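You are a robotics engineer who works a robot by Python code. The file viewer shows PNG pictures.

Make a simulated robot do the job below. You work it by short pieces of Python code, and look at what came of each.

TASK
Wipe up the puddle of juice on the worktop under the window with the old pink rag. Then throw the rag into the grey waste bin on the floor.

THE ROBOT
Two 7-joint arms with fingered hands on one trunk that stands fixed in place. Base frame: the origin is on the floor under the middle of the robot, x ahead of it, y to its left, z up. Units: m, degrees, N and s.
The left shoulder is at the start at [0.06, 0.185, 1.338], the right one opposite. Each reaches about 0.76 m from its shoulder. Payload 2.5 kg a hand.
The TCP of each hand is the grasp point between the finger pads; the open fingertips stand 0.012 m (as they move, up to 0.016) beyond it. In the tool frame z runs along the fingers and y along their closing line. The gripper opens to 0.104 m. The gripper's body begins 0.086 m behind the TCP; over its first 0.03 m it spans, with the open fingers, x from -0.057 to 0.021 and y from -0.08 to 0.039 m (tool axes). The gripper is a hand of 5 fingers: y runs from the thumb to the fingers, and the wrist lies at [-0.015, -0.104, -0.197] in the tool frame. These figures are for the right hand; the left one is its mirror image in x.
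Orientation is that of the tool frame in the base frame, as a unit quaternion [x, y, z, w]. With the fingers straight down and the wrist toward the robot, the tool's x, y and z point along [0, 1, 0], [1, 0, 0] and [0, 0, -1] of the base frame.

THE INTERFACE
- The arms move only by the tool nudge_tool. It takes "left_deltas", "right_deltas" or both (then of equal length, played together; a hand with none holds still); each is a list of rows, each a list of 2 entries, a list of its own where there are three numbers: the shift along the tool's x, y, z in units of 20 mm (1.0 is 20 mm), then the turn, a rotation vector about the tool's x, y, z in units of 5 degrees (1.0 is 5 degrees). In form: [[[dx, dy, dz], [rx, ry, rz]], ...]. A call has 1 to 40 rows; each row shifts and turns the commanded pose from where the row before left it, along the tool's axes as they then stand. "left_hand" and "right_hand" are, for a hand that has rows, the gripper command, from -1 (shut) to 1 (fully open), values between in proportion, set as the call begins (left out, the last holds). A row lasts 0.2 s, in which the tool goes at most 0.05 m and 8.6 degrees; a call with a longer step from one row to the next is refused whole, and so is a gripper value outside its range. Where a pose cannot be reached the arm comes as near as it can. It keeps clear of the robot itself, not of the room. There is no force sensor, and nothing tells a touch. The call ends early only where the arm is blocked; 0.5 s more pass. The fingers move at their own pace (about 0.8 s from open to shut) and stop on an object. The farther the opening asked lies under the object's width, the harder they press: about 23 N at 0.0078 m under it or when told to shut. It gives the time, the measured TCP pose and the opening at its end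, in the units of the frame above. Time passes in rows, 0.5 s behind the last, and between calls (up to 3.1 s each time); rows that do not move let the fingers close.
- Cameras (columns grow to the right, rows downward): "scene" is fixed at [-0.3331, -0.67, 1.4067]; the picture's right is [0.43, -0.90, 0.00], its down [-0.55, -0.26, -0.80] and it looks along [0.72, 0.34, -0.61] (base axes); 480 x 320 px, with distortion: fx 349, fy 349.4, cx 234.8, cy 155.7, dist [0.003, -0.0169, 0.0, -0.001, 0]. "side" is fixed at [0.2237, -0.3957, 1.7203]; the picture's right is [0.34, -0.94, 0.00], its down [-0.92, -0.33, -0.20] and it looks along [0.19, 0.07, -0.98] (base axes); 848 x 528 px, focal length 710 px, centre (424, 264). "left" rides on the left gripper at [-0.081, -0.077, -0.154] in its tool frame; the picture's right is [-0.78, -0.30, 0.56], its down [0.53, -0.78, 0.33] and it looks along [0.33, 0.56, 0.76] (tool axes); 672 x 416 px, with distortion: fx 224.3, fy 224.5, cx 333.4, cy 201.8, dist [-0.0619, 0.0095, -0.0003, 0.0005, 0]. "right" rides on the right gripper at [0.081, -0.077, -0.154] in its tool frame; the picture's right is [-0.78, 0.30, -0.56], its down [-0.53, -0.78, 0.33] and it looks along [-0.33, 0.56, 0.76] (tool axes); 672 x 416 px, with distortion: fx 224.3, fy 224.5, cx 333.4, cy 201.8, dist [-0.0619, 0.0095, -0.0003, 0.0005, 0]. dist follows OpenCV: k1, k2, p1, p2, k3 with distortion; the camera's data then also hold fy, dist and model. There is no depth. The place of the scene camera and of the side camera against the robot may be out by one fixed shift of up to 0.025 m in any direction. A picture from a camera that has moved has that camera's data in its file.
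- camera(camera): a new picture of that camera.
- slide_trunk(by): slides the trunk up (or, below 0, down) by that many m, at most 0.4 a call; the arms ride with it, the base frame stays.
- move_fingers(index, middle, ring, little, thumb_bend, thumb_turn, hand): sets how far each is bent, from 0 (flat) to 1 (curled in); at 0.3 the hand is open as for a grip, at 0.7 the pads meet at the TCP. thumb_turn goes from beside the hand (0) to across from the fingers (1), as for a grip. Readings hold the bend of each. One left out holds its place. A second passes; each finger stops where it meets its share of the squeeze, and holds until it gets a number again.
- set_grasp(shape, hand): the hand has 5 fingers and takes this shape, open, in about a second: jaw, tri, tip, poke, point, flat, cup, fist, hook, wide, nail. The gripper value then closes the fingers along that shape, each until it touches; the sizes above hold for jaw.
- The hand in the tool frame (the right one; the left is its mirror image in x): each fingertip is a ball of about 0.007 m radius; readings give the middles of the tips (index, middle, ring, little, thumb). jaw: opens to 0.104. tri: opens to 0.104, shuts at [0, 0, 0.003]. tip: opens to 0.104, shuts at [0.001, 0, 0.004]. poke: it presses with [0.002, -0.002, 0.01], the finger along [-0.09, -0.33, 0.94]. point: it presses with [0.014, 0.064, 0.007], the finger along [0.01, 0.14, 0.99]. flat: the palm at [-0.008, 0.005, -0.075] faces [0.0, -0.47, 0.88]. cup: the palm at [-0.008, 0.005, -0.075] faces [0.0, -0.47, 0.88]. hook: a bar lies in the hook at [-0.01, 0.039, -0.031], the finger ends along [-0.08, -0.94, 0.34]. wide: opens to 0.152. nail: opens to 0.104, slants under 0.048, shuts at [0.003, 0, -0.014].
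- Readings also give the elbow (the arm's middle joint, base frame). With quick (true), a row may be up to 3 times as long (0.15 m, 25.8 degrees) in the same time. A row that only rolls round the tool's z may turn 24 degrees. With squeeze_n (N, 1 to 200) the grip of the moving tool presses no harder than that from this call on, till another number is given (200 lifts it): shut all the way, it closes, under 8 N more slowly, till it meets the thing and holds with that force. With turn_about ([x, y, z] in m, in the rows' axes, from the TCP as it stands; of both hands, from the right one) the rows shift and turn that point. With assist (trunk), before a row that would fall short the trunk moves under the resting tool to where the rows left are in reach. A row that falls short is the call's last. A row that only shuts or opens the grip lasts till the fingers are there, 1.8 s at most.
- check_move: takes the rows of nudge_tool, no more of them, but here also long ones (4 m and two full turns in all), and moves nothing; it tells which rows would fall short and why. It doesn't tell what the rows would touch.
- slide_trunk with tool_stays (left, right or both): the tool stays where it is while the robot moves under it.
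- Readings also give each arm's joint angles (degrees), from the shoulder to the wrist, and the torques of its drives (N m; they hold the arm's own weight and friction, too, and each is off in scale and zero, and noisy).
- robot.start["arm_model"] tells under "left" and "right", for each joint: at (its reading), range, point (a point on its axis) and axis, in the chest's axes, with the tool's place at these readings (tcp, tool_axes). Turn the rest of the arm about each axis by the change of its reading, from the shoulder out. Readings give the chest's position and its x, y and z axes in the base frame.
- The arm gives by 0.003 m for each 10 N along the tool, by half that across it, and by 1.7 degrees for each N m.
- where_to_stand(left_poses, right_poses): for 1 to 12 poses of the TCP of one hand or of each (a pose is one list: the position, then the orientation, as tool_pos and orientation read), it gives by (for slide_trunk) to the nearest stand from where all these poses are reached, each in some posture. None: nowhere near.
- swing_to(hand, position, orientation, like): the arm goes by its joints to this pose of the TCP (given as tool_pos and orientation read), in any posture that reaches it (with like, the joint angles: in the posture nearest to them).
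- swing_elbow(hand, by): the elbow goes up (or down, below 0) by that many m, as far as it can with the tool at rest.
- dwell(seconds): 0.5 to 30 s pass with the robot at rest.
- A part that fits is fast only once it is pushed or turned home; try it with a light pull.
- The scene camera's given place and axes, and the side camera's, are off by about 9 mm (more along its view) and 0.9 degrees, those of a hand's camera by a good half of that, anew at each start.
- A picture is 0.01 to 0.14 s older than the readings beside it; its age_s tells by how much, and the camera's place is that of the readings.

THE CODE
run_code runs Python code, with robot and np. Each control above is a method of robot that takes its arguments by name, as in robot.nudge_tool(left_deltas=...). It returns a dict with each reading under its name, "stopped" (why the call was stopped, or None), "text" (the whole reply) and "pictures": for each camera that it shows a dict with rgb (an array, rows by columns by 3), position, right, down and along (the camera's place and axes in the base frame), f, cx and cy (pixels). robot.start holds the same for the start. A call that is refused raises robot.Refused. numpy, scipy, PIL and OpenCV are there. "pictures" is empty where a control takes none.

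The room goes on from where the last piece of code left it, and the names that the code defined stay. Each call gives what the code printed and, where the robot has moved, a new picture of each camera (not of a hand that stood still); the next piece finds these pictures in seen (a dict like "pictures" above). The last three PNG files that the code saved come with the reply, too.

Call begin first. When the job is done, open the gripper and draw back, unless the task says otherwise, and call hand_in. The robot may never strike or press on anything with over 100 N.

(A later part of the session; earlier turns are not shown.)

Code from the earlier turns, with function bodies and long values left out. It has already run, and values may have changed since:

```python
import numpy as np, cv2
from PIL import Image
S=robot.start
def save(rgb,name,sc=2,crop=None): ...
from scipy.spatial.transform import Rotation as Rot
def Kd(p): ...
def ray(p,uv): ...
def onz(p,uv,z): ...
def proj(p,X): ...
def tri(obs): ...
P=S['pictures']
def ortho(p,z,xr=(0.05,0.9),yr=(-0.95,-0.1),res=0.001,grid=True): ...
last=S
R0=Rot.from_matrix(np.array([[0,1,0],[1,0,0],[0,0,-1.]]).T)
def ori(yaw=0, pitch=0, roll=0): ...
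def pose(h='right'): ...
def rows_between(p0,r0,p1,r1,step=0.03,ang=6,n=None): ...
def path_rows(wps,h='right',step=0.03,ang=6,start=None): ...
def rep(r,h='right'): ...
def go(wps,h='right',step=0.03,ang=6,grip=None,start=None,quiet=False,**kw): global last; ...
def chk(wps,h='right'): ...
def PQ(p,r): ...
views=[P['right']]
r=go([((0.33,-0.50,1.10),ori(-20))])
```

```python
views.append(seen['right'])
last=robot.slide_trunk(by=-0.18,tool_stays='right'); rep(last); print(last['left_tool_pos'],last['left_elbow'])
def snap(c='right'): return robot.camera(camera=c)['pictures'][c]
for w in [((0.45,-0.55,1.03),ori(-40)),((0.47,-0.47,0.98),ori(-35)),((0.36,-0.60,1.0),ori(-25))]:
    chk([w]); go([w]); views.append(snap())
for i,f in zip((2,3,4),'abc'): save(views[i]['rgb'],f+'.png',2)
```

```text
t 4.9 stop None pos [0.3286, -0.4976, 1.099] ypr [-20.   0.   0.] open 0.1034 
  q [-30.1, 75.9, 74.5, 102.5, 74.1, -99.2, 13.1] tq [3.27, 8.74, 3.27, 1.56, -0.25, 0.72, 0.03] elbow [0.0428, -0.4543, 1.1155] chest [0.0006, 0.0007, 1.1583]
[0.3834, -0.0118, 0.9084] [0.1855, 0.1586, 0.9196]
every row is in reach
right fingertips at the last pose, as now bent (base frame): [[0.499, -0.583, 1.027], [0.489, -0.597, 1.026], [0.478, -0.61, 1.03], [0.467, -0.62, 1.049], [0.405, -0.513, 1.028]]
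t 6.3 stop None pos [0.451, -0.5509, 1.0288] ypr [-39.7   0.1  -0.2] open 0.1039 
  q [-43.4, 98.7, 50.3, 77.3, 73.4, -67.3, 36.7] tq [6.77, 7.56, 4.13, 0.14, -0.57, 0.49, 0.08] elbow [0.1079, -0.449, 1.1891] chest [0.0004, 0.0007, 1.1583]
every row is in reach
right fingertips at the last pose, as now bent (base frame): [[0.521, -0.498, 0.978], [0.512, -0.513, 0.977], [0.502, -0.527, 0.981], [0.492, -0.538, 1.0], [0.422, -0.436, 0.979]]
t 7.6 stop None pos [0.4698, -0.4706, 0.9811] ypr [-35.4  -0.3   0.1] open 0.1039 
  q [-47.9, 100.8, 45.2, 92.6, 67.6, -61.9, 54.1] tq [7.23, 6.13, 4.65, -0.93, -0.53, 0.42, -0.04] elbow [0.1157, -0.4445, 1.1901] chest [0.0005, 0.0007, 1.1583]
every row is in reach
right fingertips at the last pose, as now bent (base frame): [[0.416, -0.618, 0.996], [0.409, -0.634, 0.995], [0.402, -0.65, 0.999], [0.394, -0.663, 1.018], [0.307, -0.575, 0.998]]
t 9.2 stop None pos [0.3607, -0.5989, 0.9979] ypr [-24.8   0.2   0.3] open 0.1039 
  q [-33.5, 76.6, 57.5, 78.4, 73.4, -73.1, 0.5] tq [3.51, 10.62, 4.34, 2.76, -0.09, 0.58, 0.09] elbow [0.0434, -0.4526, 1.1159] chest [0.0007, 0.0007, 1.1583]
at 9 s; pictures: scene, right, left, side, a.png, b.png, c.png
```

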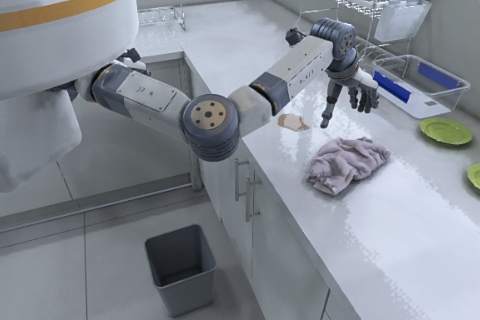

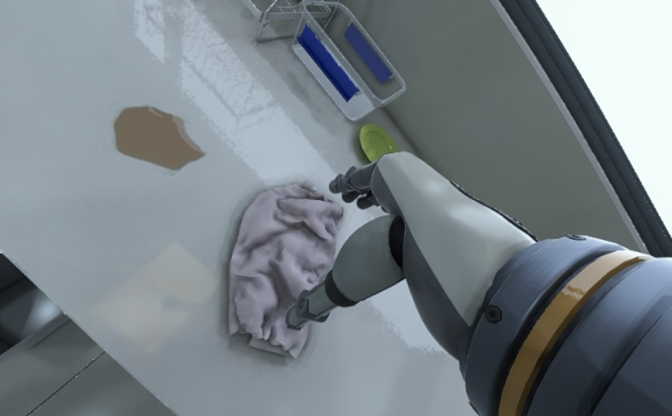

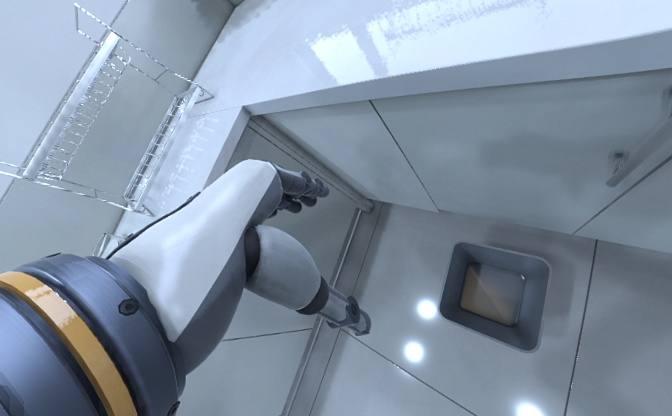

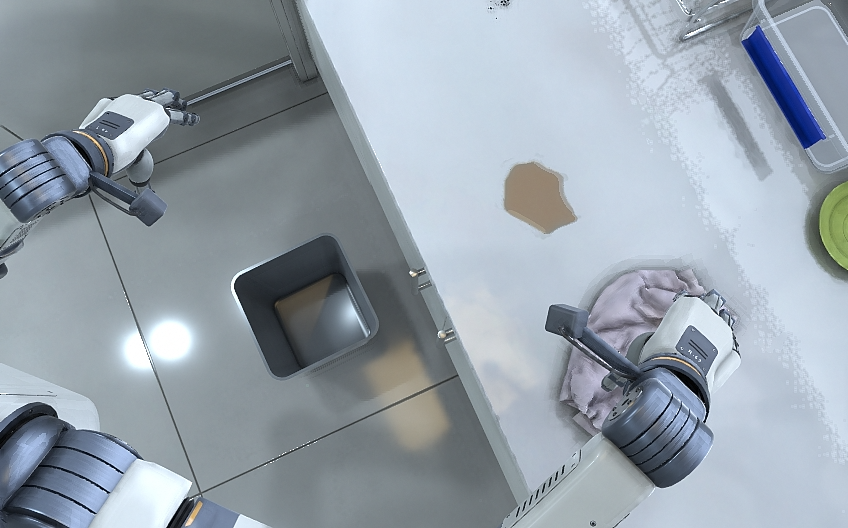

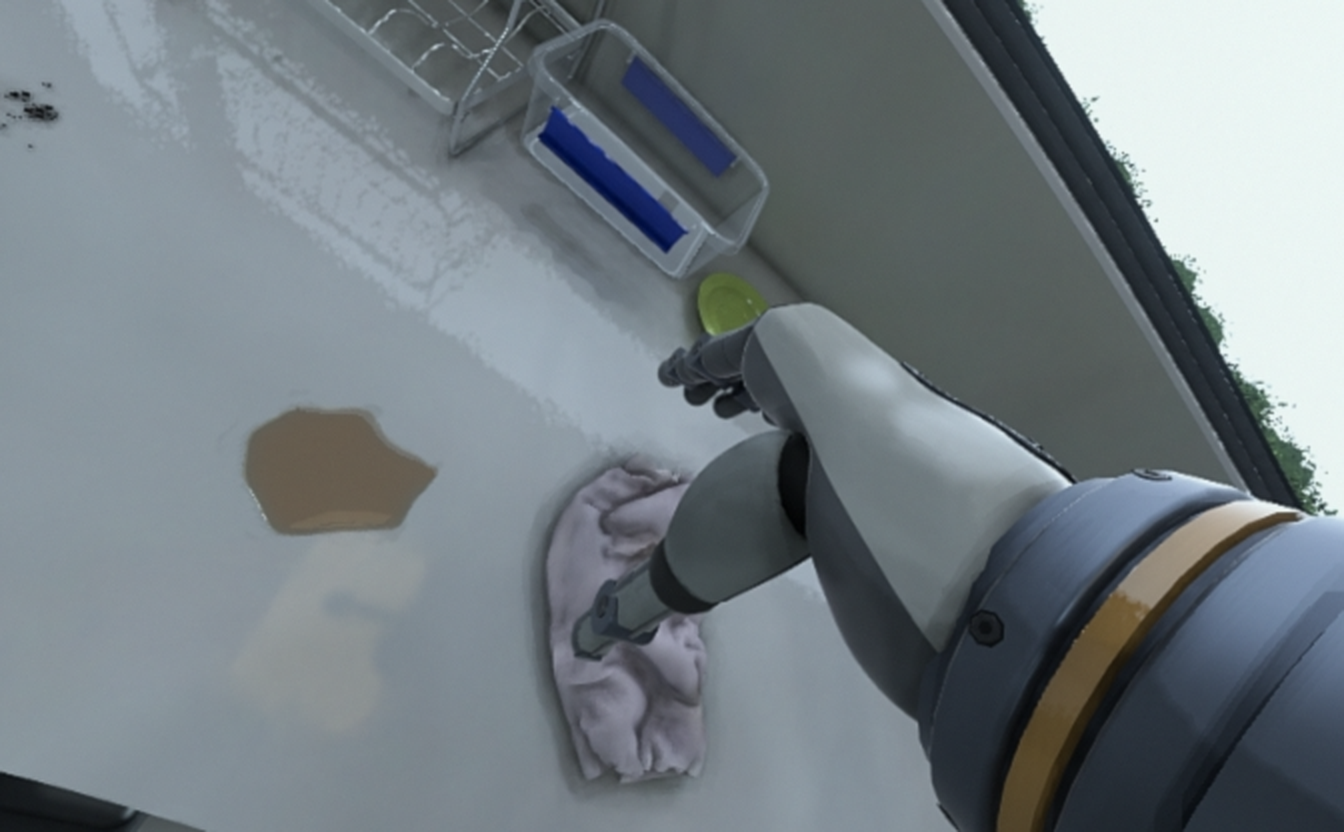

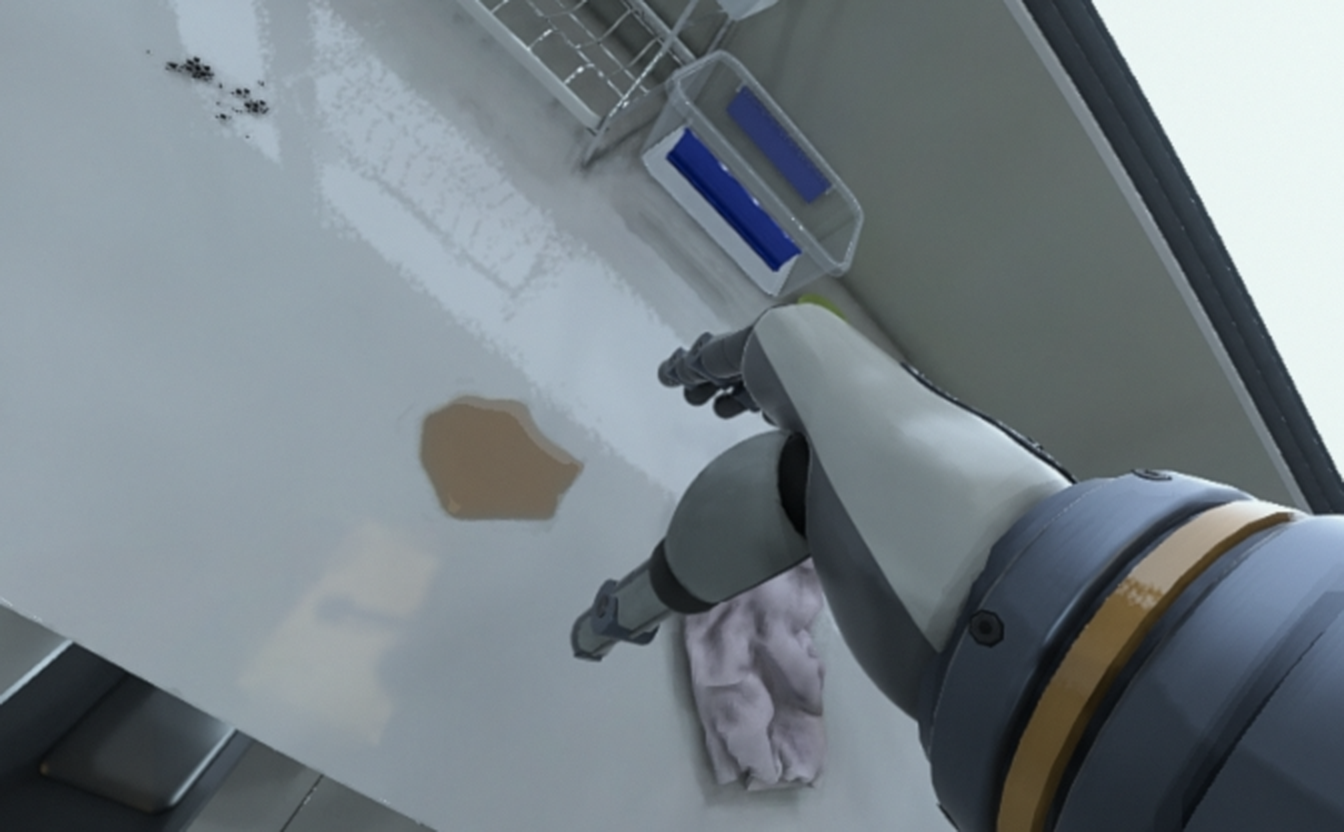

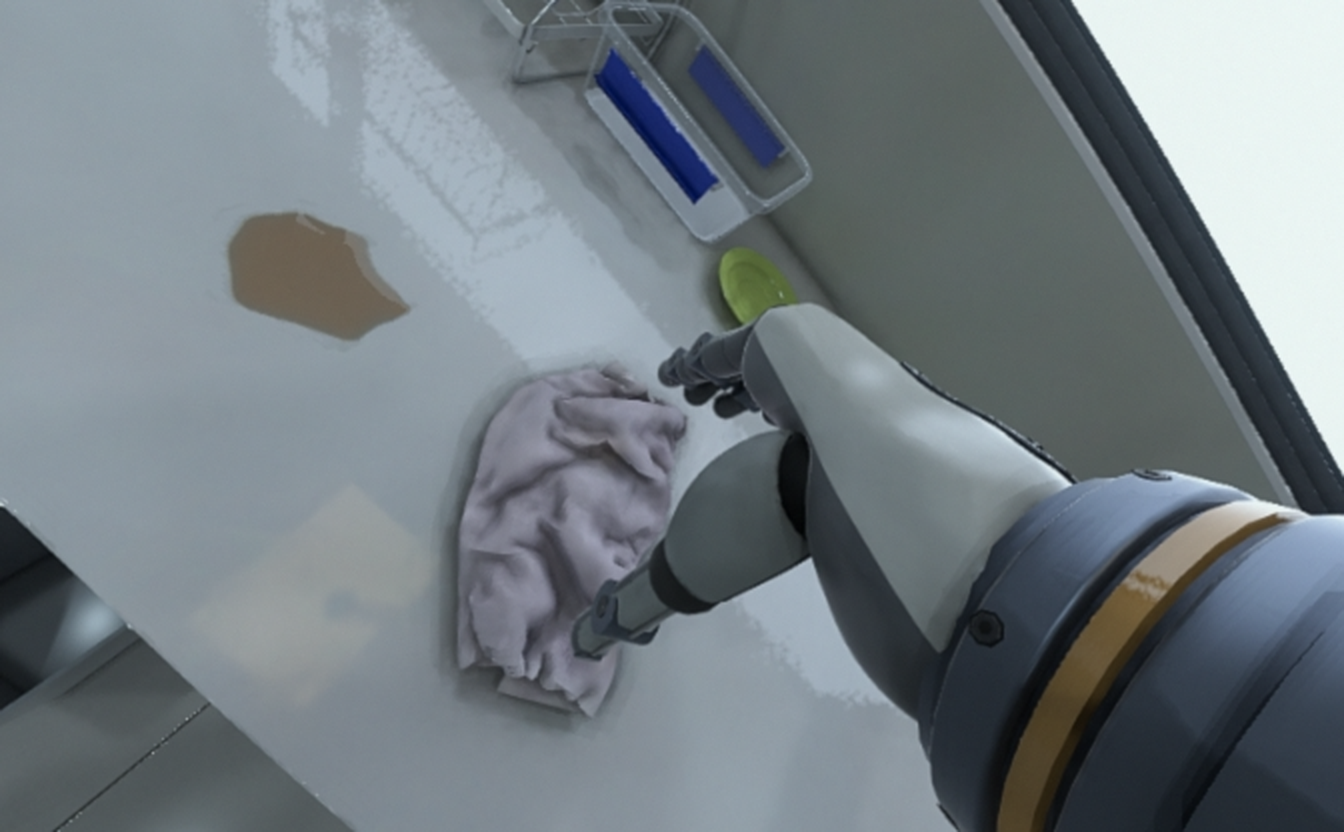

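```python
from scipy.optimize import least_squares
V={'v%d'%i:v for i,v in enumerate(views)}; V.update(side=P['side'],scene=P['scene'])
def h(u,v,s=2): return ((u+.5)/s-.5,(v+.5)/s-.5)
obs={
'tip':{'v1':(263.5,181),'v2':h(437,471),'v3':h(583,466),'v4':h(410,309),'side':(576.5,218.5),'scene':h(927,383,3)},
'pc':{'v0':h(662,404),'v1':(247,191.5),'v2':h(400,526),'v3':h(553,518),'v4':h(356,340),'side':(547.5,233.5),'scene':h(893,393,3)},
'pc2':{'v0':h(624,370),'v2':h(277,533),'v3':h(452,517),'v4':h(236,301),'side':(505.5,210)},
'foot':{'v0':h(757,280),'v1':(296,93),'v2':h(451,154),'v3':h(584,166),'v4':h(515,81),'side':(681,40),'scene':h(1045,265,3)},
'speck':{'v0':h(632,189),'v1':(195,54),'v2':h(42,112),'v3':h(256,106),'side':(505,2),'scene':h(832,239,3)},
'ragc':{'v0':h(726,657),'v2':h(697,779),'v3':h(812,786),'v4':h(591,716),'side':(612,451),'scene':h(1003,586,3)},
}
for k,o in obs.items(): print(k,tri([(V[n],uv) for n,uv in o.items() if n[0]=='v']))
def corr(p,e):
    q=dict(p); R=np.array([p['right'],p['down'],p['along']]).T
    q['position']=np.array(p['position'])+R@e[:3]; R2=R@Rot.from_rotvec(e[3:]).as_matrix()
    q['right'],q['down'],q['along']=R2.T; return q
keys=list(obs)
X0=np.array([tri([(V[n],uv) for n,uv in obs[k].items() if n[0]=='v'])[0] for k in keys])
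def res(x):
    E={'v':x[:6],'side':x[6:12],'scene':x[12:18]}; X=x[19:].reshape(-1,3); out=[]
    for k,Xk in zip(keys,X):
        for n,uv in obs[k].items():
            out+=list((proj(corr(V[n],E['v' if n[0]=='v' else n]),Xk)[0]-uv)/0.8)
        if k!='ragc': out.append((Xk[2]-x[18])/0.002)
    out+=list(x[:3]/0.004)+list(x[3:6]/0.007)+list(x[6:9]/0.012)+list(x[9:12]/0.012)+list(x[12:15]/0.012)+list(x[15:18]/0.012)
    return np.array(out)
sol=least_squares(res,np.r_[np.zeros(18),0.86,X0.ravel()],loss='soft_l1')
x=sol.x; print(np.round(x[:18].reshape(3,6),4),'z',x[18],'+-',np.sqrt(np.linalg.inv(sol.jac.T@sol.jac)[18,18])); print(dict(zip(keys,np.round(x[19:].reshape(-1,3),4).tolist()))); print(np.round(res(x),1))
E={'right':x[:6],'side':x[6:12],'scene':x[12:18]}; ZT=x[18]
```

```text
tip (array([ 0.5079, -0.4981,  0.8439]), [0.0033, 0.0012, 0.0028, 0.0008])
pc (array([ 0.476 , -0.471 ,  0.8424]), [0.0012, 0.0032, 0.0011, 0.0027, 0.0015])
pc2 (array([ 0.4855, -0.4092,  0.8454]), [0.0036, 0.0024, 0.0023, 0.0023])
foot (array([ 0.7909, -0.5463,  0.8468]), [0.0045, 0.0062, 0.0038, 0.0042, 0.0002])
speck (array([ 0.7709, -0.3053,  0.8344]), [0.0021, 0.0045, 0.002, 0.0039])
ragc (array([ 0.2468, -0.6289,  0.8607]), [0.0011, 0.0018, 0.0018, 0.0013])
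[[ 0.0053  0.002   0.0014  0.0054  0.0115  0.0098]
 [ 0.0023  0.0072 -0.0075 -0.0042  0.0055 -0.0162]
 [ 0.0014  0.0057  0.0045 -0.0122  0.0025  0.0055]] z 0.8523832611617745 +- 0.005135822426286727
{'tip': [0.5073, -0.5063, 0.8521], 'pc': [0.4759, -0.4789, 0.8519], 'pc2': [0.4858, -0.4176, 0.8533], 'foot': [0.7933, -0.5589, 0.8536], 'speck': [0.762, -0.3197, 0.8509], 'ragc': [0.2491, -0.6325, 0.8672]}
[ 0.9 -0.6  0.   0.3 -0.4  0.  -0.2 -0.2 -0.1  0.3  0.6  0.  -0.1  0.
  0.5  1.3 -0.7  0.1  0.3 -0.2 -0.4 -1.   0.1  0.8  0.2 -1.   0.1 -0.2
 -0.5 -0.5  1.2  0.9 -0.8 -0.1  0.4 -0.2 -0.2 -0.4  0.4 -0.5 -0.4  2.6
  0.   0.3  0.5 -0.9  0.4  0.7  0.1 -0.3 -0.6 -0.3  0.2  0.6  0.3  1.1
  2.2 -0.4 -0.6 -0.4 -0.1  0.4  0.1  0.3  0.6 -0.1 -0.7 -0.5 -0.4 -0.7
 -2.4  1.5  0.1  0.   0.8 -0.2  0.1  0.1 -0.1  1.3  0.5  0.4  0.8  1.6
  1.4  0.2  0.6 -0.6 -0.4  0.5 -1.3  0.1  0.5  0.4 -1.   0.2  0.5]
at 9 s; pictures: none, as the robot has not moved
```

```python
def C(p,n): return corr(p,E[n])
side0=C(P['side'],'side'); scene0=C(P['scene'],'scene'); v4=C(views[4],'right')
Image.fromarray(ortho(side0,0.865,(0.2,0.62),(-0.78,-0.34),0.0005)).save('a.png')
from scipy.ndimage import uniform_filter
zs=np.arange(0.84,0.93,0.003); sc=[]
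def g(p,z): return cv2.cvtColor(ortho(p,z,(0.2,0.52),(-0.76,-0.5),0.001,False),cv2.COLOR_RGB2GRAY).astype(float)
def ncc(a,b,w=21):
    ma,mb=uniform_filter(a,w),uniform_filter(b,w)
    return (uniform_filter(a*b,w)-ma*mb)/np.sqrt((uniform_filter(a*a,w)-ma*ma+2)*(uniform_filter(b*b,w)-mb*mb+2))
for z in zs:
    a,b,c=g(side0,z),g(v4,z),g(scene0,z); sc.append(ncc(a,b)+ncc(a,c)+ncc(b,c))
sc=np.array(sc); H=zs[sc.argmax(0)]; Q=sc.max(0)
print('     ',' '.join('%5.2f'%(-0.5-j*0.001) for j in range(40,240,20)))
for i in range(20,290,20): print('%.2f '%(0.52-i*0.001),' '.join('%5d'%((H[i,j]-ZT)*1000) if Q[i,j]>1.5 else '    .' for j in range(40,240,20)))
```

```text
-0.54 -0.56 -0.58 -0.60 -0.62 -0.64 -0.66 -0.68 -0.70 -0.72
0.50      .     .     .    -3     0    11    17    11   -12     .
0.48      .     .     2    11     5    20    26     .     2    -3
0.46      .    -3     5     .    26    32    35    32     .     .
0.44      .     0     .    26    26    29    32    32    29    20
0.42     -9     0    -6    26    26    32    32    29    17    26
0.40    -12     .    26    23    26    26    32    32     .    -6
0.38    -12    38    20    20    29    26    23    20     .    29
0.36     -6    23    23    23    11    29    26    23     .    17
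0.34      0    23    23    23    32    41     .     .    11     .
0.32    -12     .    26    20    32     .     .    47     .     .
0.30     -9     .    23    17     8     .     .    26     .     .
0.28     11     5     2    20    29     .    14    14     .     .
0.26     20    -6     2     5    23    17    11     2     0     .
0.24      .    20     5     0     0    11    -3    41    14     .
at 9 s; pictures: a.png
```

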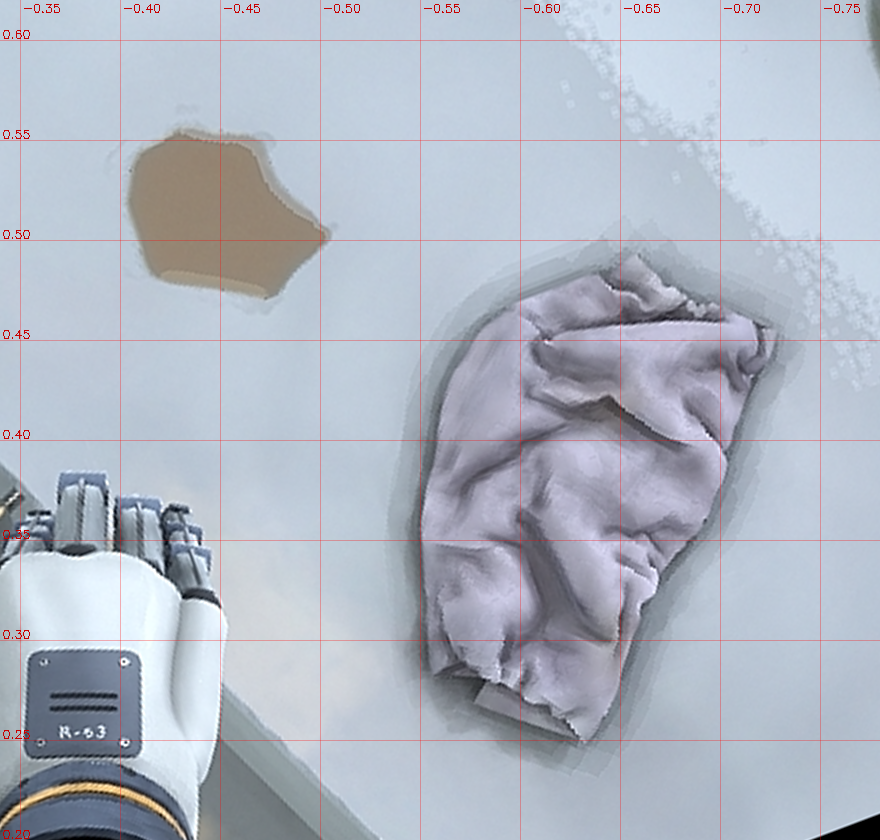

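```python
YAW=-25
chk([((0.375,-0.62,0.93),ori(YAW)),((0.375,-0.62,0.868),ori(YAW)),((0.375,-0.62,0.95),ori(YAW)),((0.5,-0.53,0.87),ori(YAW)),((0.56,-0.48,0.87),ori(YAW)),((0.59,-0.42,0.87),ori(YAW)),((0.52,-0.36,0.87),ori(YAW)),((0.45,-0.42,0.87),ori(YAW))])
go([((0.375,-0.62,0.92),ori(YAW))],step=0.02)
print(last['text'])
```

```text
every row is in reach
right fingertips at the last pose, as now bent (base frame): [[0.505, -0.44, 0.869], [0.499, -0.456, 0.868], [0.492, -0.471, 0.872], [0.483, -0.484, 0.891], [0.397, -0.396, 0.869]]
t 10.7 stop None pos [0.3744, -0.6214, 0.9206] ypr [-25.3   0.1  -0.2] open 0.1039 
  q [-39.2, 80.8, 41.9, 68.9, 83.7, -52.8, -2.3] tq [4.24, 9.26, 4.46, 1.58, -0.07, 0.62, 0.11] elbow [0.052, -0.4568, 1.1244] chest [0.0005, 0.0001, 1.1549]
clock: 10.7
left_tool_pos: [0.384, -0.0127, 0.9072]
left_orientation: [0.707, 0.707, 0.001, 0.0]
left_opening: 0.1036
left_shape: jaw
left_bend: [0.3, 0.3, 0.3, 0.3, 0.3, 0.97]
left_fingertips: [[-0.0067, 0.0582, 0.0029], [0.0111, 0.0587, 0.0043], [0.0284, 0.0602, -0.0003], [0.0433, 0.0567, -0.0191], [-0.0003, -0.0585, 0.0019]]
left_joint angles: [24.9, -2.8, -44.6, 122.7, -11.6, -115.4, 38.7]
left_joint torques: [5.94, -1.93, 0.46, 3.01, -0.49, 0.52, -0.02]
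left_elbow: [0.1868, 0.1575, 0.9174]
right_tool_pos: [0.3744, -0.6214, 0.9206]
right_orientation: [0.845, 0.535, -0.002, 0.0]
right_opening: 0.1039
right_shape: jaw
right_bend: [0.3, 0.3, 0.3, 0.3, 0.3, 0.97]
right_fingertips: [[0.0054, 0.0582, 0.003], [-0.0106, 0.0595, 0.0037], [-0.0274, 0.059, 0.0001], [-0.0438, 0.0569, -0.0191], [0.001, -0.0586, 0.0019]]
right_joint angles: [-39.2, 80.8, 41.9, 68.9, 83.7, -52.8, -2.3]
right_joint torques: [4.24, 9.26, 4.46, 1.58, -0.07, 0.62, 0.11]
right_elbow: [0.052, -0.4568, 1.1244]
right joints allow a turn about the tool's z of: [100.0, -20.0]
trunk travel left (down, up): [-0.553, 0.387]
chest position: [0.0005, 0.0001, 1.1549]
chest axes: [[1.0, 0.0, 0.0], [0.0, 1.0, -0.0001], [0.0, 0.0001, 1.0]]
at 11 s; pictures: scene, right, side
```

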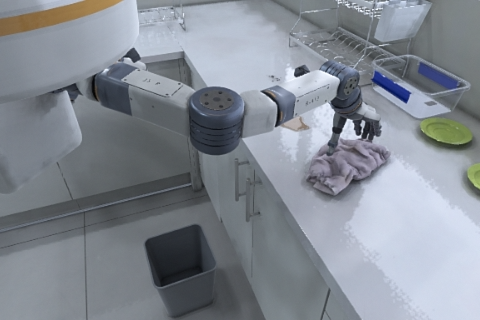

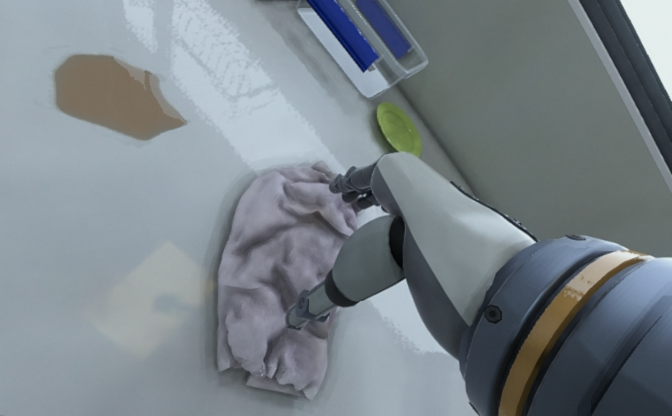

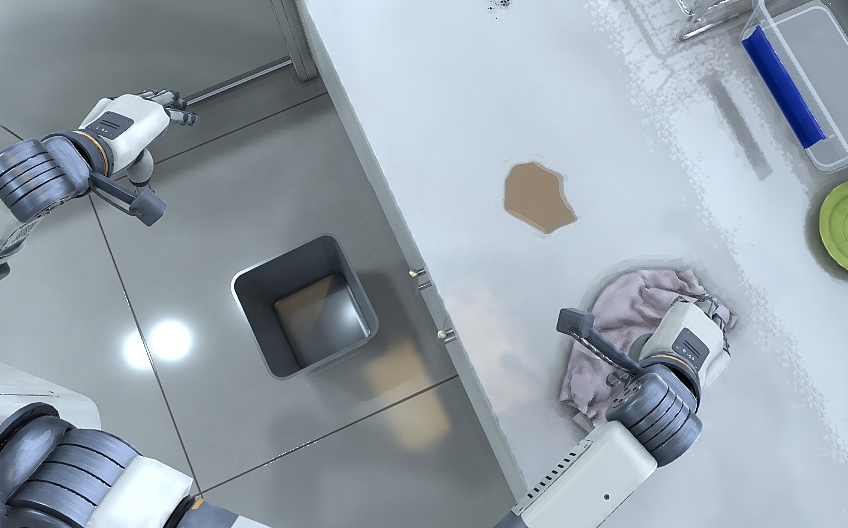

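```python
def line(r,h='right'): print(r['clock'],r['stopped'],r[h+'_tool_pos'],np.round((Rot.from_quat(r[h+'_orientation'])*R0.inv()).as_euler('ZYX',degrees=True),1),r[h+'_joint torques'],r[h+'_opening'],r[h+'_bend'],r['chest position'][2])
def shift(d,n=1,h='right',**kw):
    global last
    p,r=pose(h); dd=r.inv().apply(np.array(d,float))/n/0.02
    last=robot.nudge_tool(**{h+'_deltas':[[dd.tolist(),[0,0,0]]]*n},**kw); line(last,h); return last
shift((0,0,-0.02),2)
shift((0,0,-0.01),1)
for i in range(4):
    z0=last['right_tool_pos'][2]
    shift((0,0,-0.004),1)
    if z0-last['right_tool_pos'][2]<0.002: break
```

```text
11.4 None [0.3745, -0.6215, 0.9016] [-25.3   0.   -0.3] [3.86, 10.19, 3.98, 1.38, 0.03, 0.74, 0.09] 0.1039 [0.3, 0.3, 0.3, 0.3, 0.3, 0.97] 1.1549
12.1 None [0.374, -0.6199, 0.8923] [-25.3   0.   -0.3] [4.22, 9.98, 4.28, 0.45, 0.15, 0.61, -0.03] 0.1039 [0.3, 0.3, 0.3, 0.3, 0.3, 0.97] 1.1549
12.6 None [0.375, -0.6206, 0.8879] [-25.3   0.1  -0.1] [4.59, 10.2, 4.21, 0.53, 0.06, 0.71, -0.01] 0.1039 [0.3, 0.3, 0.3, 0.3, 0.3, 0.97] 1.1549
13.3 None [0.3747, -0.6209, 0.8846] [-25.3   0.   -0.3] [4.32, 9.19, 4.44, 1.02, -0.07, 0.57, 0.04] 0.1039 [0.3, 0.3, 0.3, 0.3, 0.3, 0.97] 1.1549
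13.8 None [0.3744, -0.621, 0.8808] [-25.3   0.1  -0.2] [4.29, 10.03, 4.28, 0.8, 0.03, 0.71, 0.06] 0.1039 [0.3, 0.3, 0.3, 0.3, 0.3, 0.97] 1.1549
14.3 None [0.3753, -0.6216, 0.877] [-25.3   0.   -0.3] [3.78, 9.36, 4.29, 0.71, -0.03, 0.62, 0.09] 0.1039 [0.3, 0.3, 0.3, 0.3, 0.3, 0.97] 1.1549
at 14 s; pictures: scene, right, side
```

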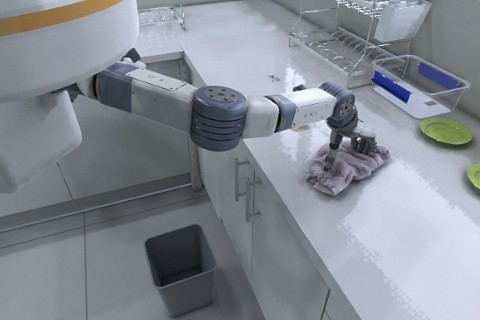

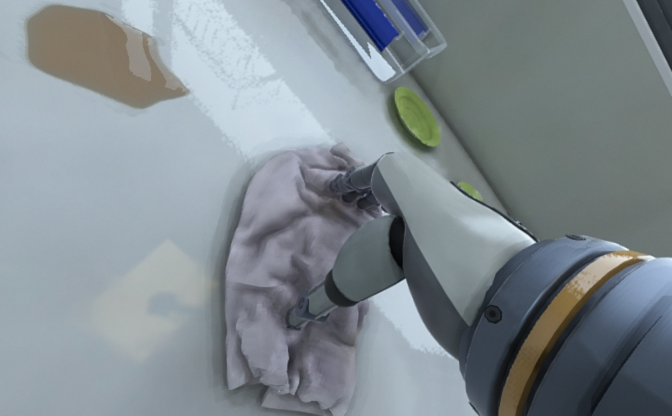

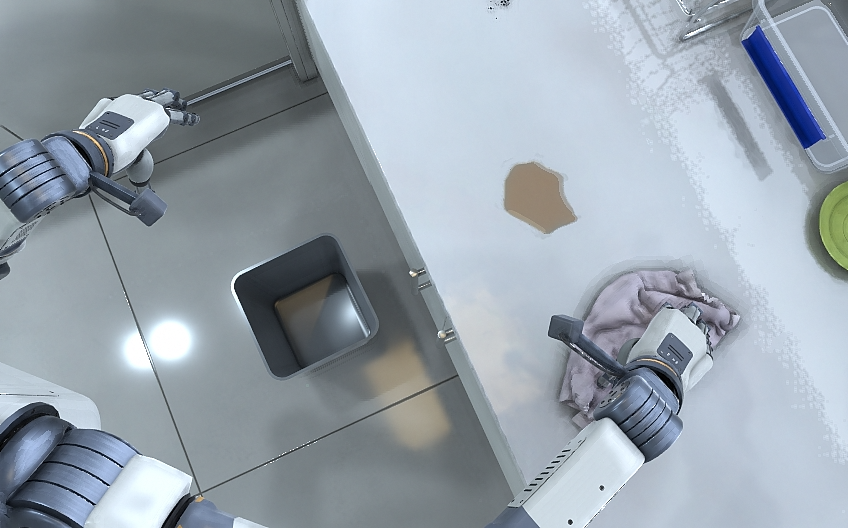

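```python
AM=S['arm_model']['right']
def fk(q):
    R=np.eye(3);t=np.zeros(3);ax=[];pt=[]
    for a0,p,a,qi in zip(AM['at'],AM['point'],AM['axis'],q):
        p=np.array(p);a=np.array(a);ax.append(R@a);pt.append(R@p+t)
        Ri=Rot.from_rotvec(a/np.linalg.norm(a)*np.radians(qi-a0)).as_matrix()
        t=R@(p-Ri@p)+t;R=R@Ri
    tcp=R@np.array(AM['tcp'])+t
    return tcp,np.array([np.cross(a,tcp-p) for a,p in zip(ax,pt)]).T
tq0=np.array([4.2,9.75,4.3,0.75,0.02,0.65,0.04])
def force(r,tq0):
    J=fk(r['right_joint angles'])[1]; w=1/np.array([.3,.4,.2,.25,.08,.06,.06])
    return np.round(np.linalg.lstsq(J.T*w[:,None],-(np.array(r['right_joint torques'])-tq0)*w,rcond=None)[0],1)
print(np.round(fk(last['right_joint angles'])[1],3))
for i in range(5):
    z0=last['right_tool_pos'][2]
    shift((0,0,-0.003),1); F=force(last,tq0); print('  F',F)
    if F[2]>4: break
```

```text
[[ 0.278  0.274  0.231  0.192  0.084  0.173  0.026]
 [ 0.    -0.019 -0.055  0.35   0.153 -0.096  0.027]
 [ 0.315  0.34   0.348  0.01   0.018  0.104  0.009]]
14.8 None [0.3749, -0.6222, 0.8748] [-25.3   0.   -0.3] [4.23, 9.15, 3.99, 0.76, -0.05, 0.7, 0.09] 0.1039 [0.3, 0.3, 0.3, 0.3, 0.3, 0.97] 1.1549
  F [-1.   0.6  1.6]
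15.3 None [0.375, -0.6207, 0.8698] [-25.3   0.1  -0.2] [4.66, 10.23, 4.09, -0.04, 0.11, 0.69, -0.01] 0.1039 [0.3, 0.3, 0.3, 0.3, 0.3, 0.97] 1.1549
  F [ 0.2  0.4 -0.4]
15.8 None [0.3749, -0.6211, 0.8669] [-25.3   0.   -0.3] [4.61, 10.2, 3.96, -0.08, 0.06, 0.68, -0.01] 0.1039 [0.3, 0.3, 0.3, 0.3, 0.3, 0.97] 1.1549
  F [ 0.2  0.6 -0.1]
16.5 None [0.3747, -0.6216, 0.8638] [-25.3   0.   -0.3] [4.57, 9.14, 3.86, -0.19, -0.02, 0.55, 0.03] 0.104 [0.3, 0.3, 0.3, 0.3, 0.3, 0.97] 1.1551
  F [ 1.   0.6 -0.1]
17.2 None [0.376, -0.6216, 0.8628] [-25.2  -0.2  -0.1] [3.61, 8.81, 2.82, -0.38, 0.13, 0.49, -0.02] 0.104 [0.3, 0.3, 0.3, 0.3, 0.29, 0.97] 1.1551
  F [-0.8  1.1  4. ]
at 17 s; pictures: scene, right, side
```

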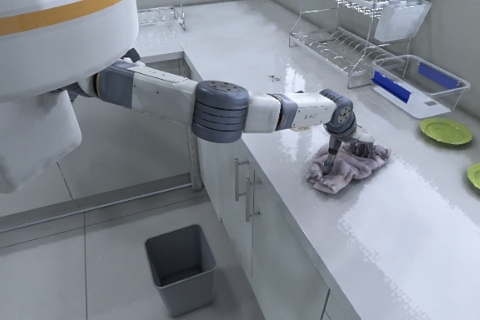

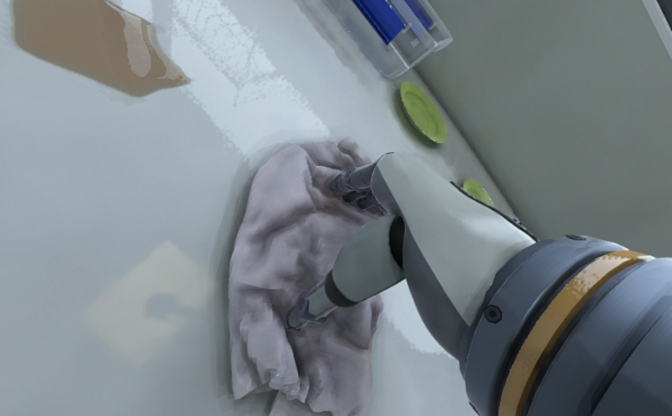

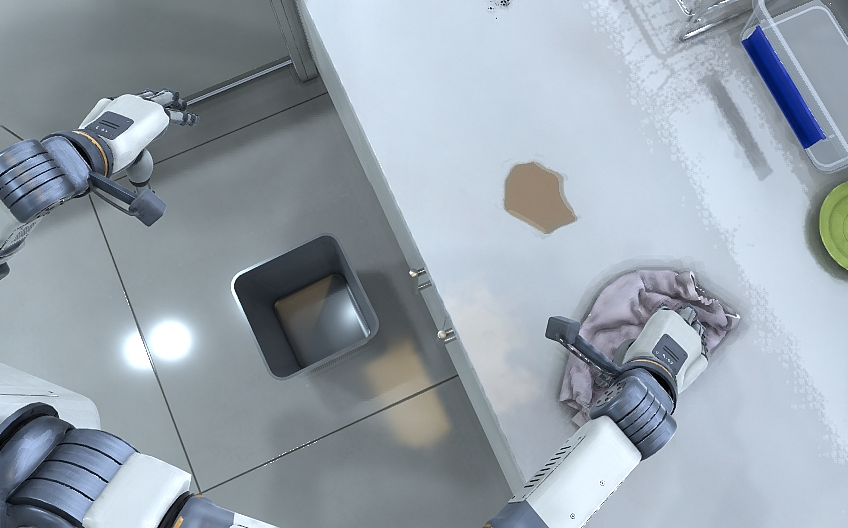

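```python
shift((0,0,0.005),1)
for gv in (0.3,-0.3,-1):
    last=robot.nudge_tool(right_deltas=[[[0,0,0],[0,0,0]]]*2,right_hand=gv); line(last); print('  F',force(last,tq0))
print(last['right_fingertips'])
```

```text
17.7 None [0.3756, -0.6214, 0.8648] [-25.3   0.1  -0.4] [4.68, 9.9, 3.72, -0.5, 0.16, 0.62, -0.04] 0.1038 [0.3, 0.3, 0.3, 0.3, 0.3, 0.97] 1.155
18.6 None [0.3756, -0.6215, 0.8651] [-25.3   0.1  -0.4] [4.08, 9.58, 3.74, -0.1, 0.11, 0.72, 0.03] 0.0457 [0.52, 0.47, 0.45, 0.44, 0.6, 1.0] 1.1551
  F [-0.9  1.   1.8]
20.4 None [0.3757, -0.6214, 0.8651] [-25.3   0.1  -0.4] [4.0, 9.58, 3.7, -0.21, -0.02, 0.51, 0.02] 0.0361 [0.56, 0.56, 0.56, 0.56, 0.57, 1.0] 1.1551
  F [0.9 0.7 0.5]
21.3 None [0.3756, -0.6215, 0.8651] [-25.3   0.1  -0.4] [4.21, 8.86, 3.83, -0.08, 0.02, 0.59, 0.02] 0.0168 [0.63, 0.64, 0.66, 0.65, 0.63, 1.0] 1.1551
  F [0.2 0.7 1. ]
[[0.0063, 0.0158, 0.0046], [-0.0111, 0.014, 0.004], [-0.0276, 0.0123, 0.0005], [-0.0436, 0.0165, -0.0119], [0.0005, -0.0164, 0.0036]]
at 22 s; pictures: scene, right, side
```

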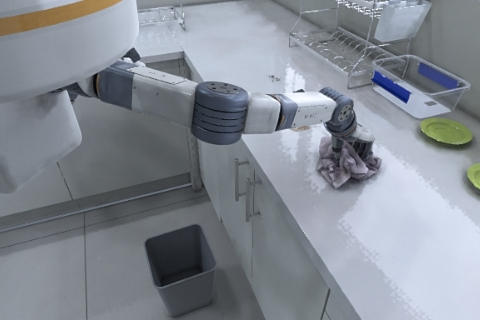

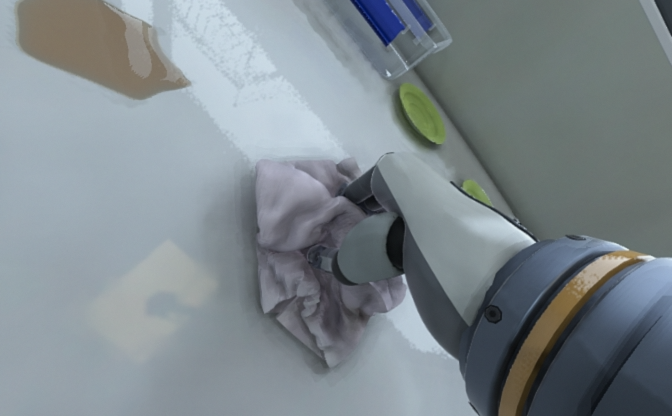

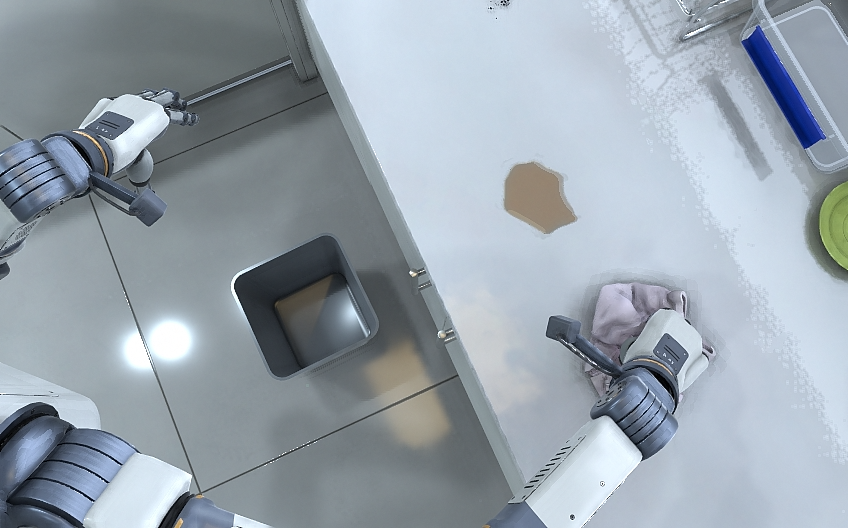

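```python
shift((0,0,0.03),4)
shift((0,0,0.05),4)
save(snap('scene')['rgb'],'a.png',5,(270,70,430,210))
```

```text
23.6 None [0.375, -0.6216, 0.895] [-25.3   0.1  -0.4] [4.71, 9.23, 4.45, 1.21, -0.05, 0.58, 0.0] 0.0 [0.68, 0.71, 0.71, 0.72, 0.7, 1.0] 1.1551
24.9 None [0.3752, -0.6224, 0.9463] [-25.3   0.1  -0.4] [4.26, 9.81, 4.39, 2.1, -0.07, 0.58, 0.12] 0.0 [0.68, 0.71, 0.71, 0.72, 0.7, 1.0] 1.1551
at 25 s; pictures: scene, right, side, a.png
```

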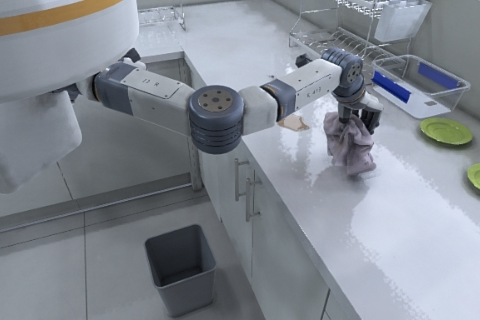

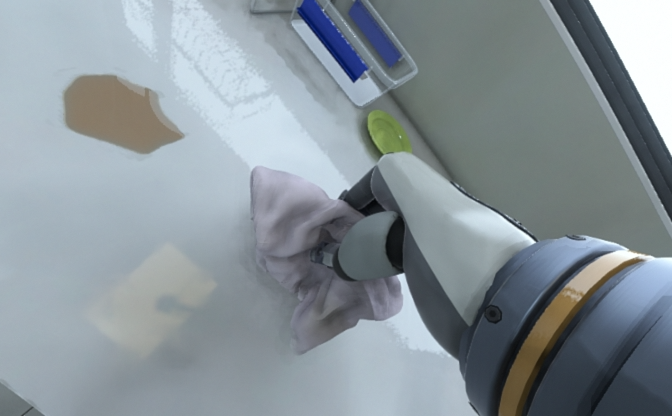

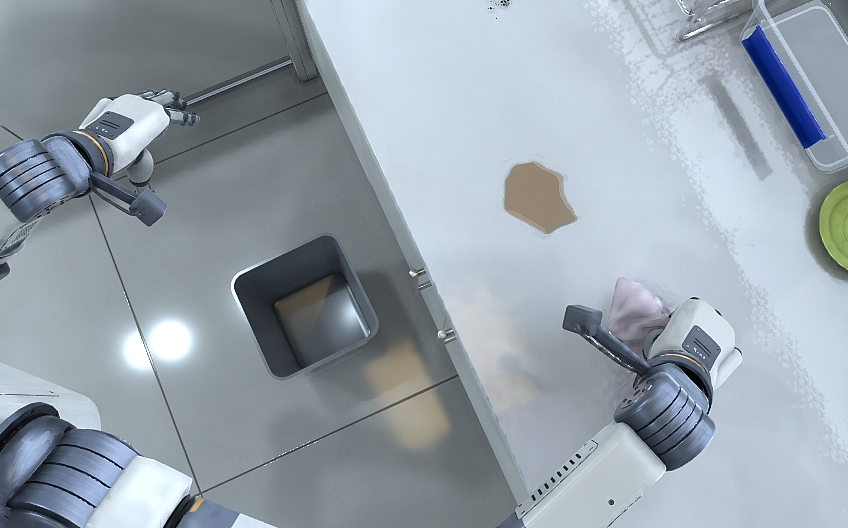

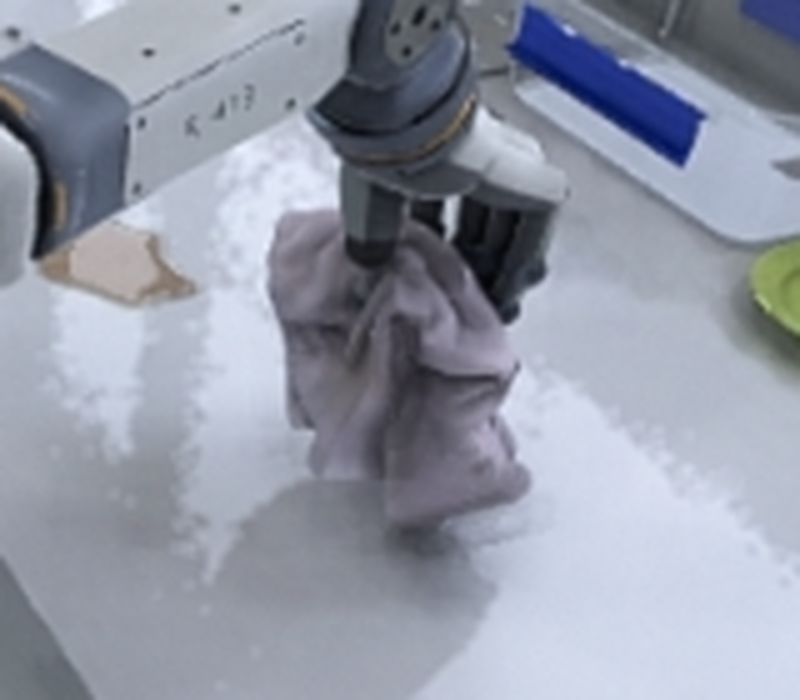

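```python
go([((0.375,-0.622,0.965),ori(YAW)),((0.51,-0.455,0.965),ori(YAW))],step=0.015)
go([((0.51,-0.455,0.90),ori(YAW))],step=0.01)
tq1=np.array(last['right_joint torques'])
for i in range(5):
    shift((0,0,-0.005),1); F=force(last,tq1); print('  F',F)
    if F[2]>5: break
```

```text
t 28.7 stop None pos [0.5095, -0.4532, 0.9658] ypr [-24.9  -0.2   0.1] open 0.0 
  q [-49.0, 111.1, 36.2, 83.7, 80.4, -47.0, 43.6] tq [7.96, 5.96, 4.33, -1.78, -0.45, 0.51, 0.03] elbow [0.1511, -0.4338, 1.2135] chest [0.0006, 0.0002, 1.1551]
t 30.8 stop None pos [0.5097, -0.4568, 0.9002] ypr [-24.9  -0.3   0.2] open 0.0 
  q [-55.7, 116.3, 26.0, 81.5, 78.5, -31.8, 52.6] tq [8.16, 4.77, 3.63, -1.97, -0.46, 0.28, 0.08] elbow [0.1752, -0.4227, 1.2131] chest [-0.001, 0.0002, 1.1579]
31.6 None [0.5096, -0.4556, 0.8949] [-24.8  -0.2   0.1] [7.85, 5.51, 3.72, -2.7, -0.26, 0.43, -0.02] 0.0 [0.68, 0.71, 0.71, 0.72, 0.7, 1.0] 1.1579
  F [-1.4  0.2  1. ]
32.2 None [0.5096, -0.4556, 0.8891] [-24.8  -0.3   0.2] [8.14, 5.41, 3.44, -2.56, -0.44, 0.41, 0.09] 0.0 [0.68, 0.71, 0.71, 0.72, 0.7, 1.0] 1.1579
  F [-1.8  0.7  1.4]
32.9 None [0.5093, -0.4545, 0.8841] [-24.8  -0.3   0.2] [8.51, 4.48, 3.25, -2.03, -0.44, 0.41, 0.09] 0.0 [0.68, 0.71, 0.71, 0.72, 0.7, 1.0] 1.1579
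  F [-1.1  0.3  1. ]
33.5 None [0.5104, -0.455, 0.8794] [-24.8  -0.4   0.2] [8.46, 4.4, 3.18, -1.96, -0.42, 0.4, 0.11] 0.0 [0.68, 0.71, 0.71, 0.72, 0.7, 1.0] 1.1579
  F [-1.   0.2  1.1]
34.0 None [0.5093, -0.4539, 0.8739] [-24.8  -0.4   0.2] [8.15, 4.72, 3.28, -2.85, -0.42, 0.35, 0.11] 0.0 [0.68, 0.71, 0.71, 0.72, 0.7, 1.0] 1.1575
  F [-2.   1.3  1.7]
at 34 s; pictures: scene, right, side
```

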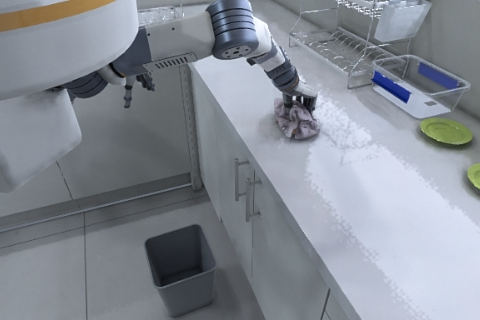

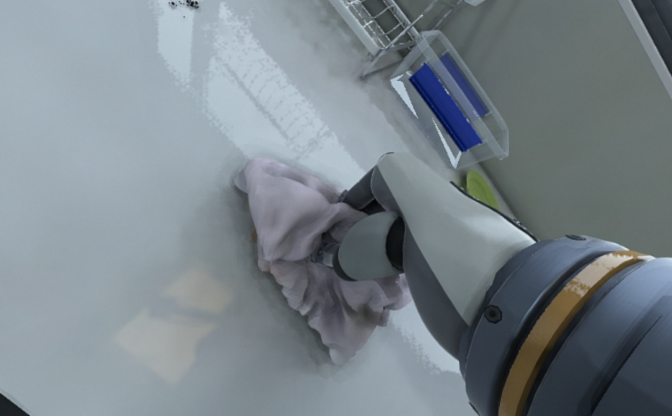

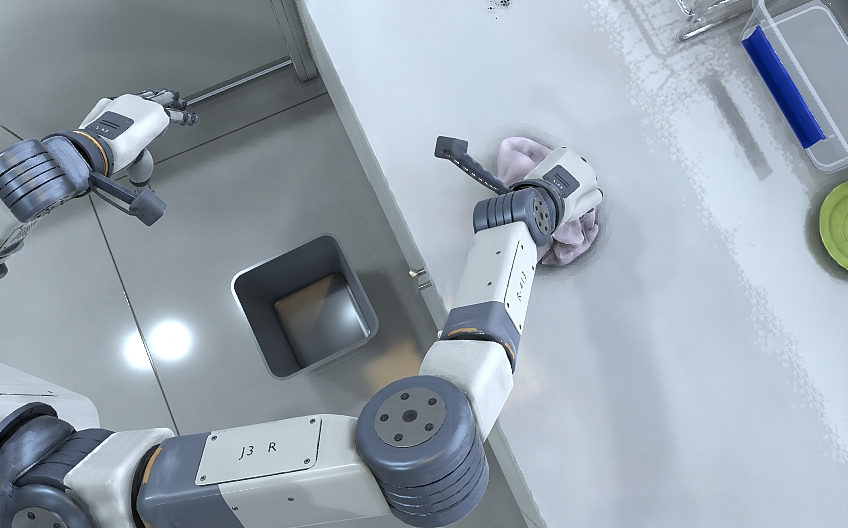

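```python
for i in range(5):
    shift((0,0,-0.003),1); F=force(last,tq1); print('  F',F)
    if F[2]>4: break
last=robot.dwell(seconds=2); line(last); print(force(last,tq1))
```

```text
34.7 None [0.5096, -0.4543, 0.872] [-24.8  -0.4   0.2] [8.65, 4.7, 3.04, -2.42, -0.37, 0.31, 0.08] 0.0 [0.68, 0.71, 0.71, 0.72, 0.7, 1.0] 1.1575
  F [-0.5  0.6  0.4]
35.2 None [0.5114, -0.4559, 0.8692] [-24.8  -0.4   0.2] [8.01, 4.94, 3.12, -2.74, -0.25, 0.33, -0.02] 0.0 [0.68, 0.71, 0.71, 0.72, 0.7, 1.0] 1.1575
  F [-1.3  0.8  1.6]
35.7 None [0.5108, -0.4538, 0.8658] [-24.7  -0.3   0.2] [7.34, 4.34, 2.6, -2.77, -0.33, 0.3, 0.08] 0.0 [0.68, 0.71, 0.71, 0.72, 0.7, 1.0] 1.1579
  F [-3.1  1.8  4.6]
37.7 None [0.5105, -0.4538, 0.8656] [-24.8  -0.3   0.2] [7.7, 4.36, 2.51, -2.47, -0.23, 0.16, 0.0] 0.0 [0.68, 0.71, 0.71, 0.72, 0.7, 1.0] 1.1579
[-0.5  0.9  2.2]
at 38 s; pictures: scene, right, side
```

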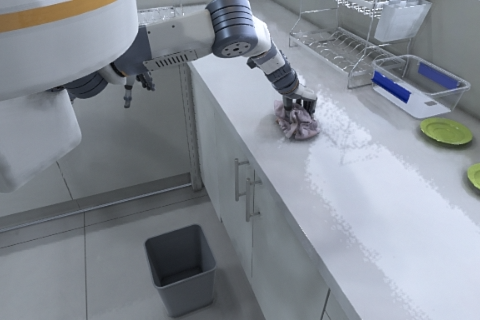

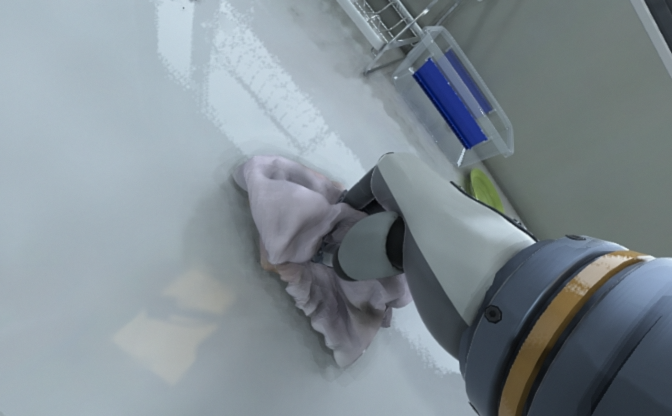

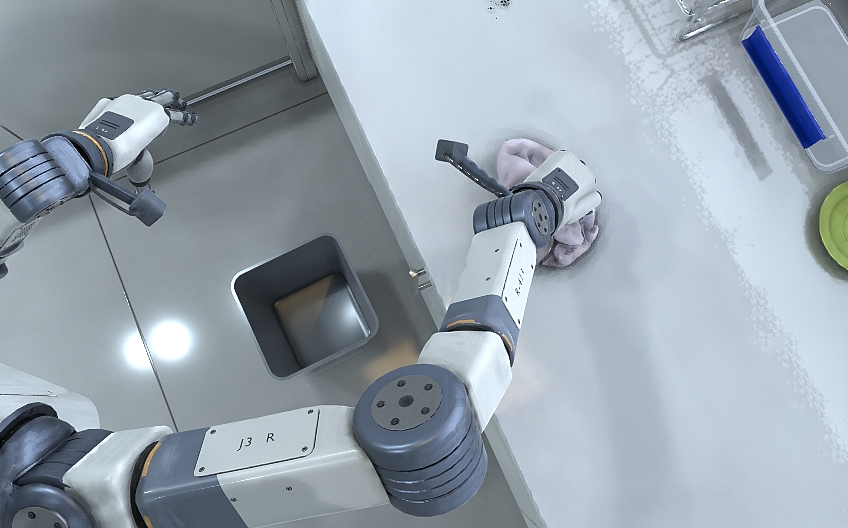

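```python
def trace(pts,**kw):
    # pts: offsets (base frame) from the present pose
    global last
    p,r=pose(); pts=np.vstack([[0,0,0],pts]); d=r.inv().apply(np.diff(pts,axis=0))/0.02
    rows=[[a.tolist(),[0,0,0]] for a in d]
    for i in range(0,len(rows),20):
        last=robot.nudge_tool(right_deltas=rows[i:i+20],**kw); line(last); print('  F',force(last,tq1))
        if last['stopped'] or last['right_opening']>0.03: break
c0=np.array([0.515,-0.45,0])-np.r_[pose()[0][:2],0]
pts=[];th=0
while th<2*np.pi*2.0:
    rr=min(0.04,0.008+0.032*th/(2*np.pi)); pts.append(c0+[rr*np.cos(th),rr*np.sin(th),0.0005]); th+=min(0.7,0.009/rr)
print(len(pts))
trace(np.array(pts))
```

```text
45
42.3 None [0.5472, -0.4284, 0.8668] [-24.6  -0.3   0.2] [10.07, 2.84, 0.75, -4.08, -0.05, 0.33, -0.07] 0.0 [0.68, 0.71, 0.71, 0.72, 0.7, 1.0] 1.1575
  F [-0.4  6.2 -3.1]
46.8 None [0.5279, -0.4874, 0.8669] [-24.6  -0.1   0.2] [9.39, 4.26, 0.04, -5.51, 0.27, -0.37, 0.06] 0.0 [0.68, 0.71, 0.72, 0.72, 0.7, 1.0] 1.159
  F [ 4.   2.9 -8.3]
49.6 None [0.5535, -0.4537, 0.8667] [-24.6  -0.1   0.2] [10.6, 3.94, 0.3, -4.52, 0.15, -0.61, 0.11] 0.0 [0.67, 0.71, 0.72, 0.72, 0.7, 1.0] 1.1577
  F [ 2.1  5.2 -6.5]
at 50 s; pictures: scene, right, side
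```

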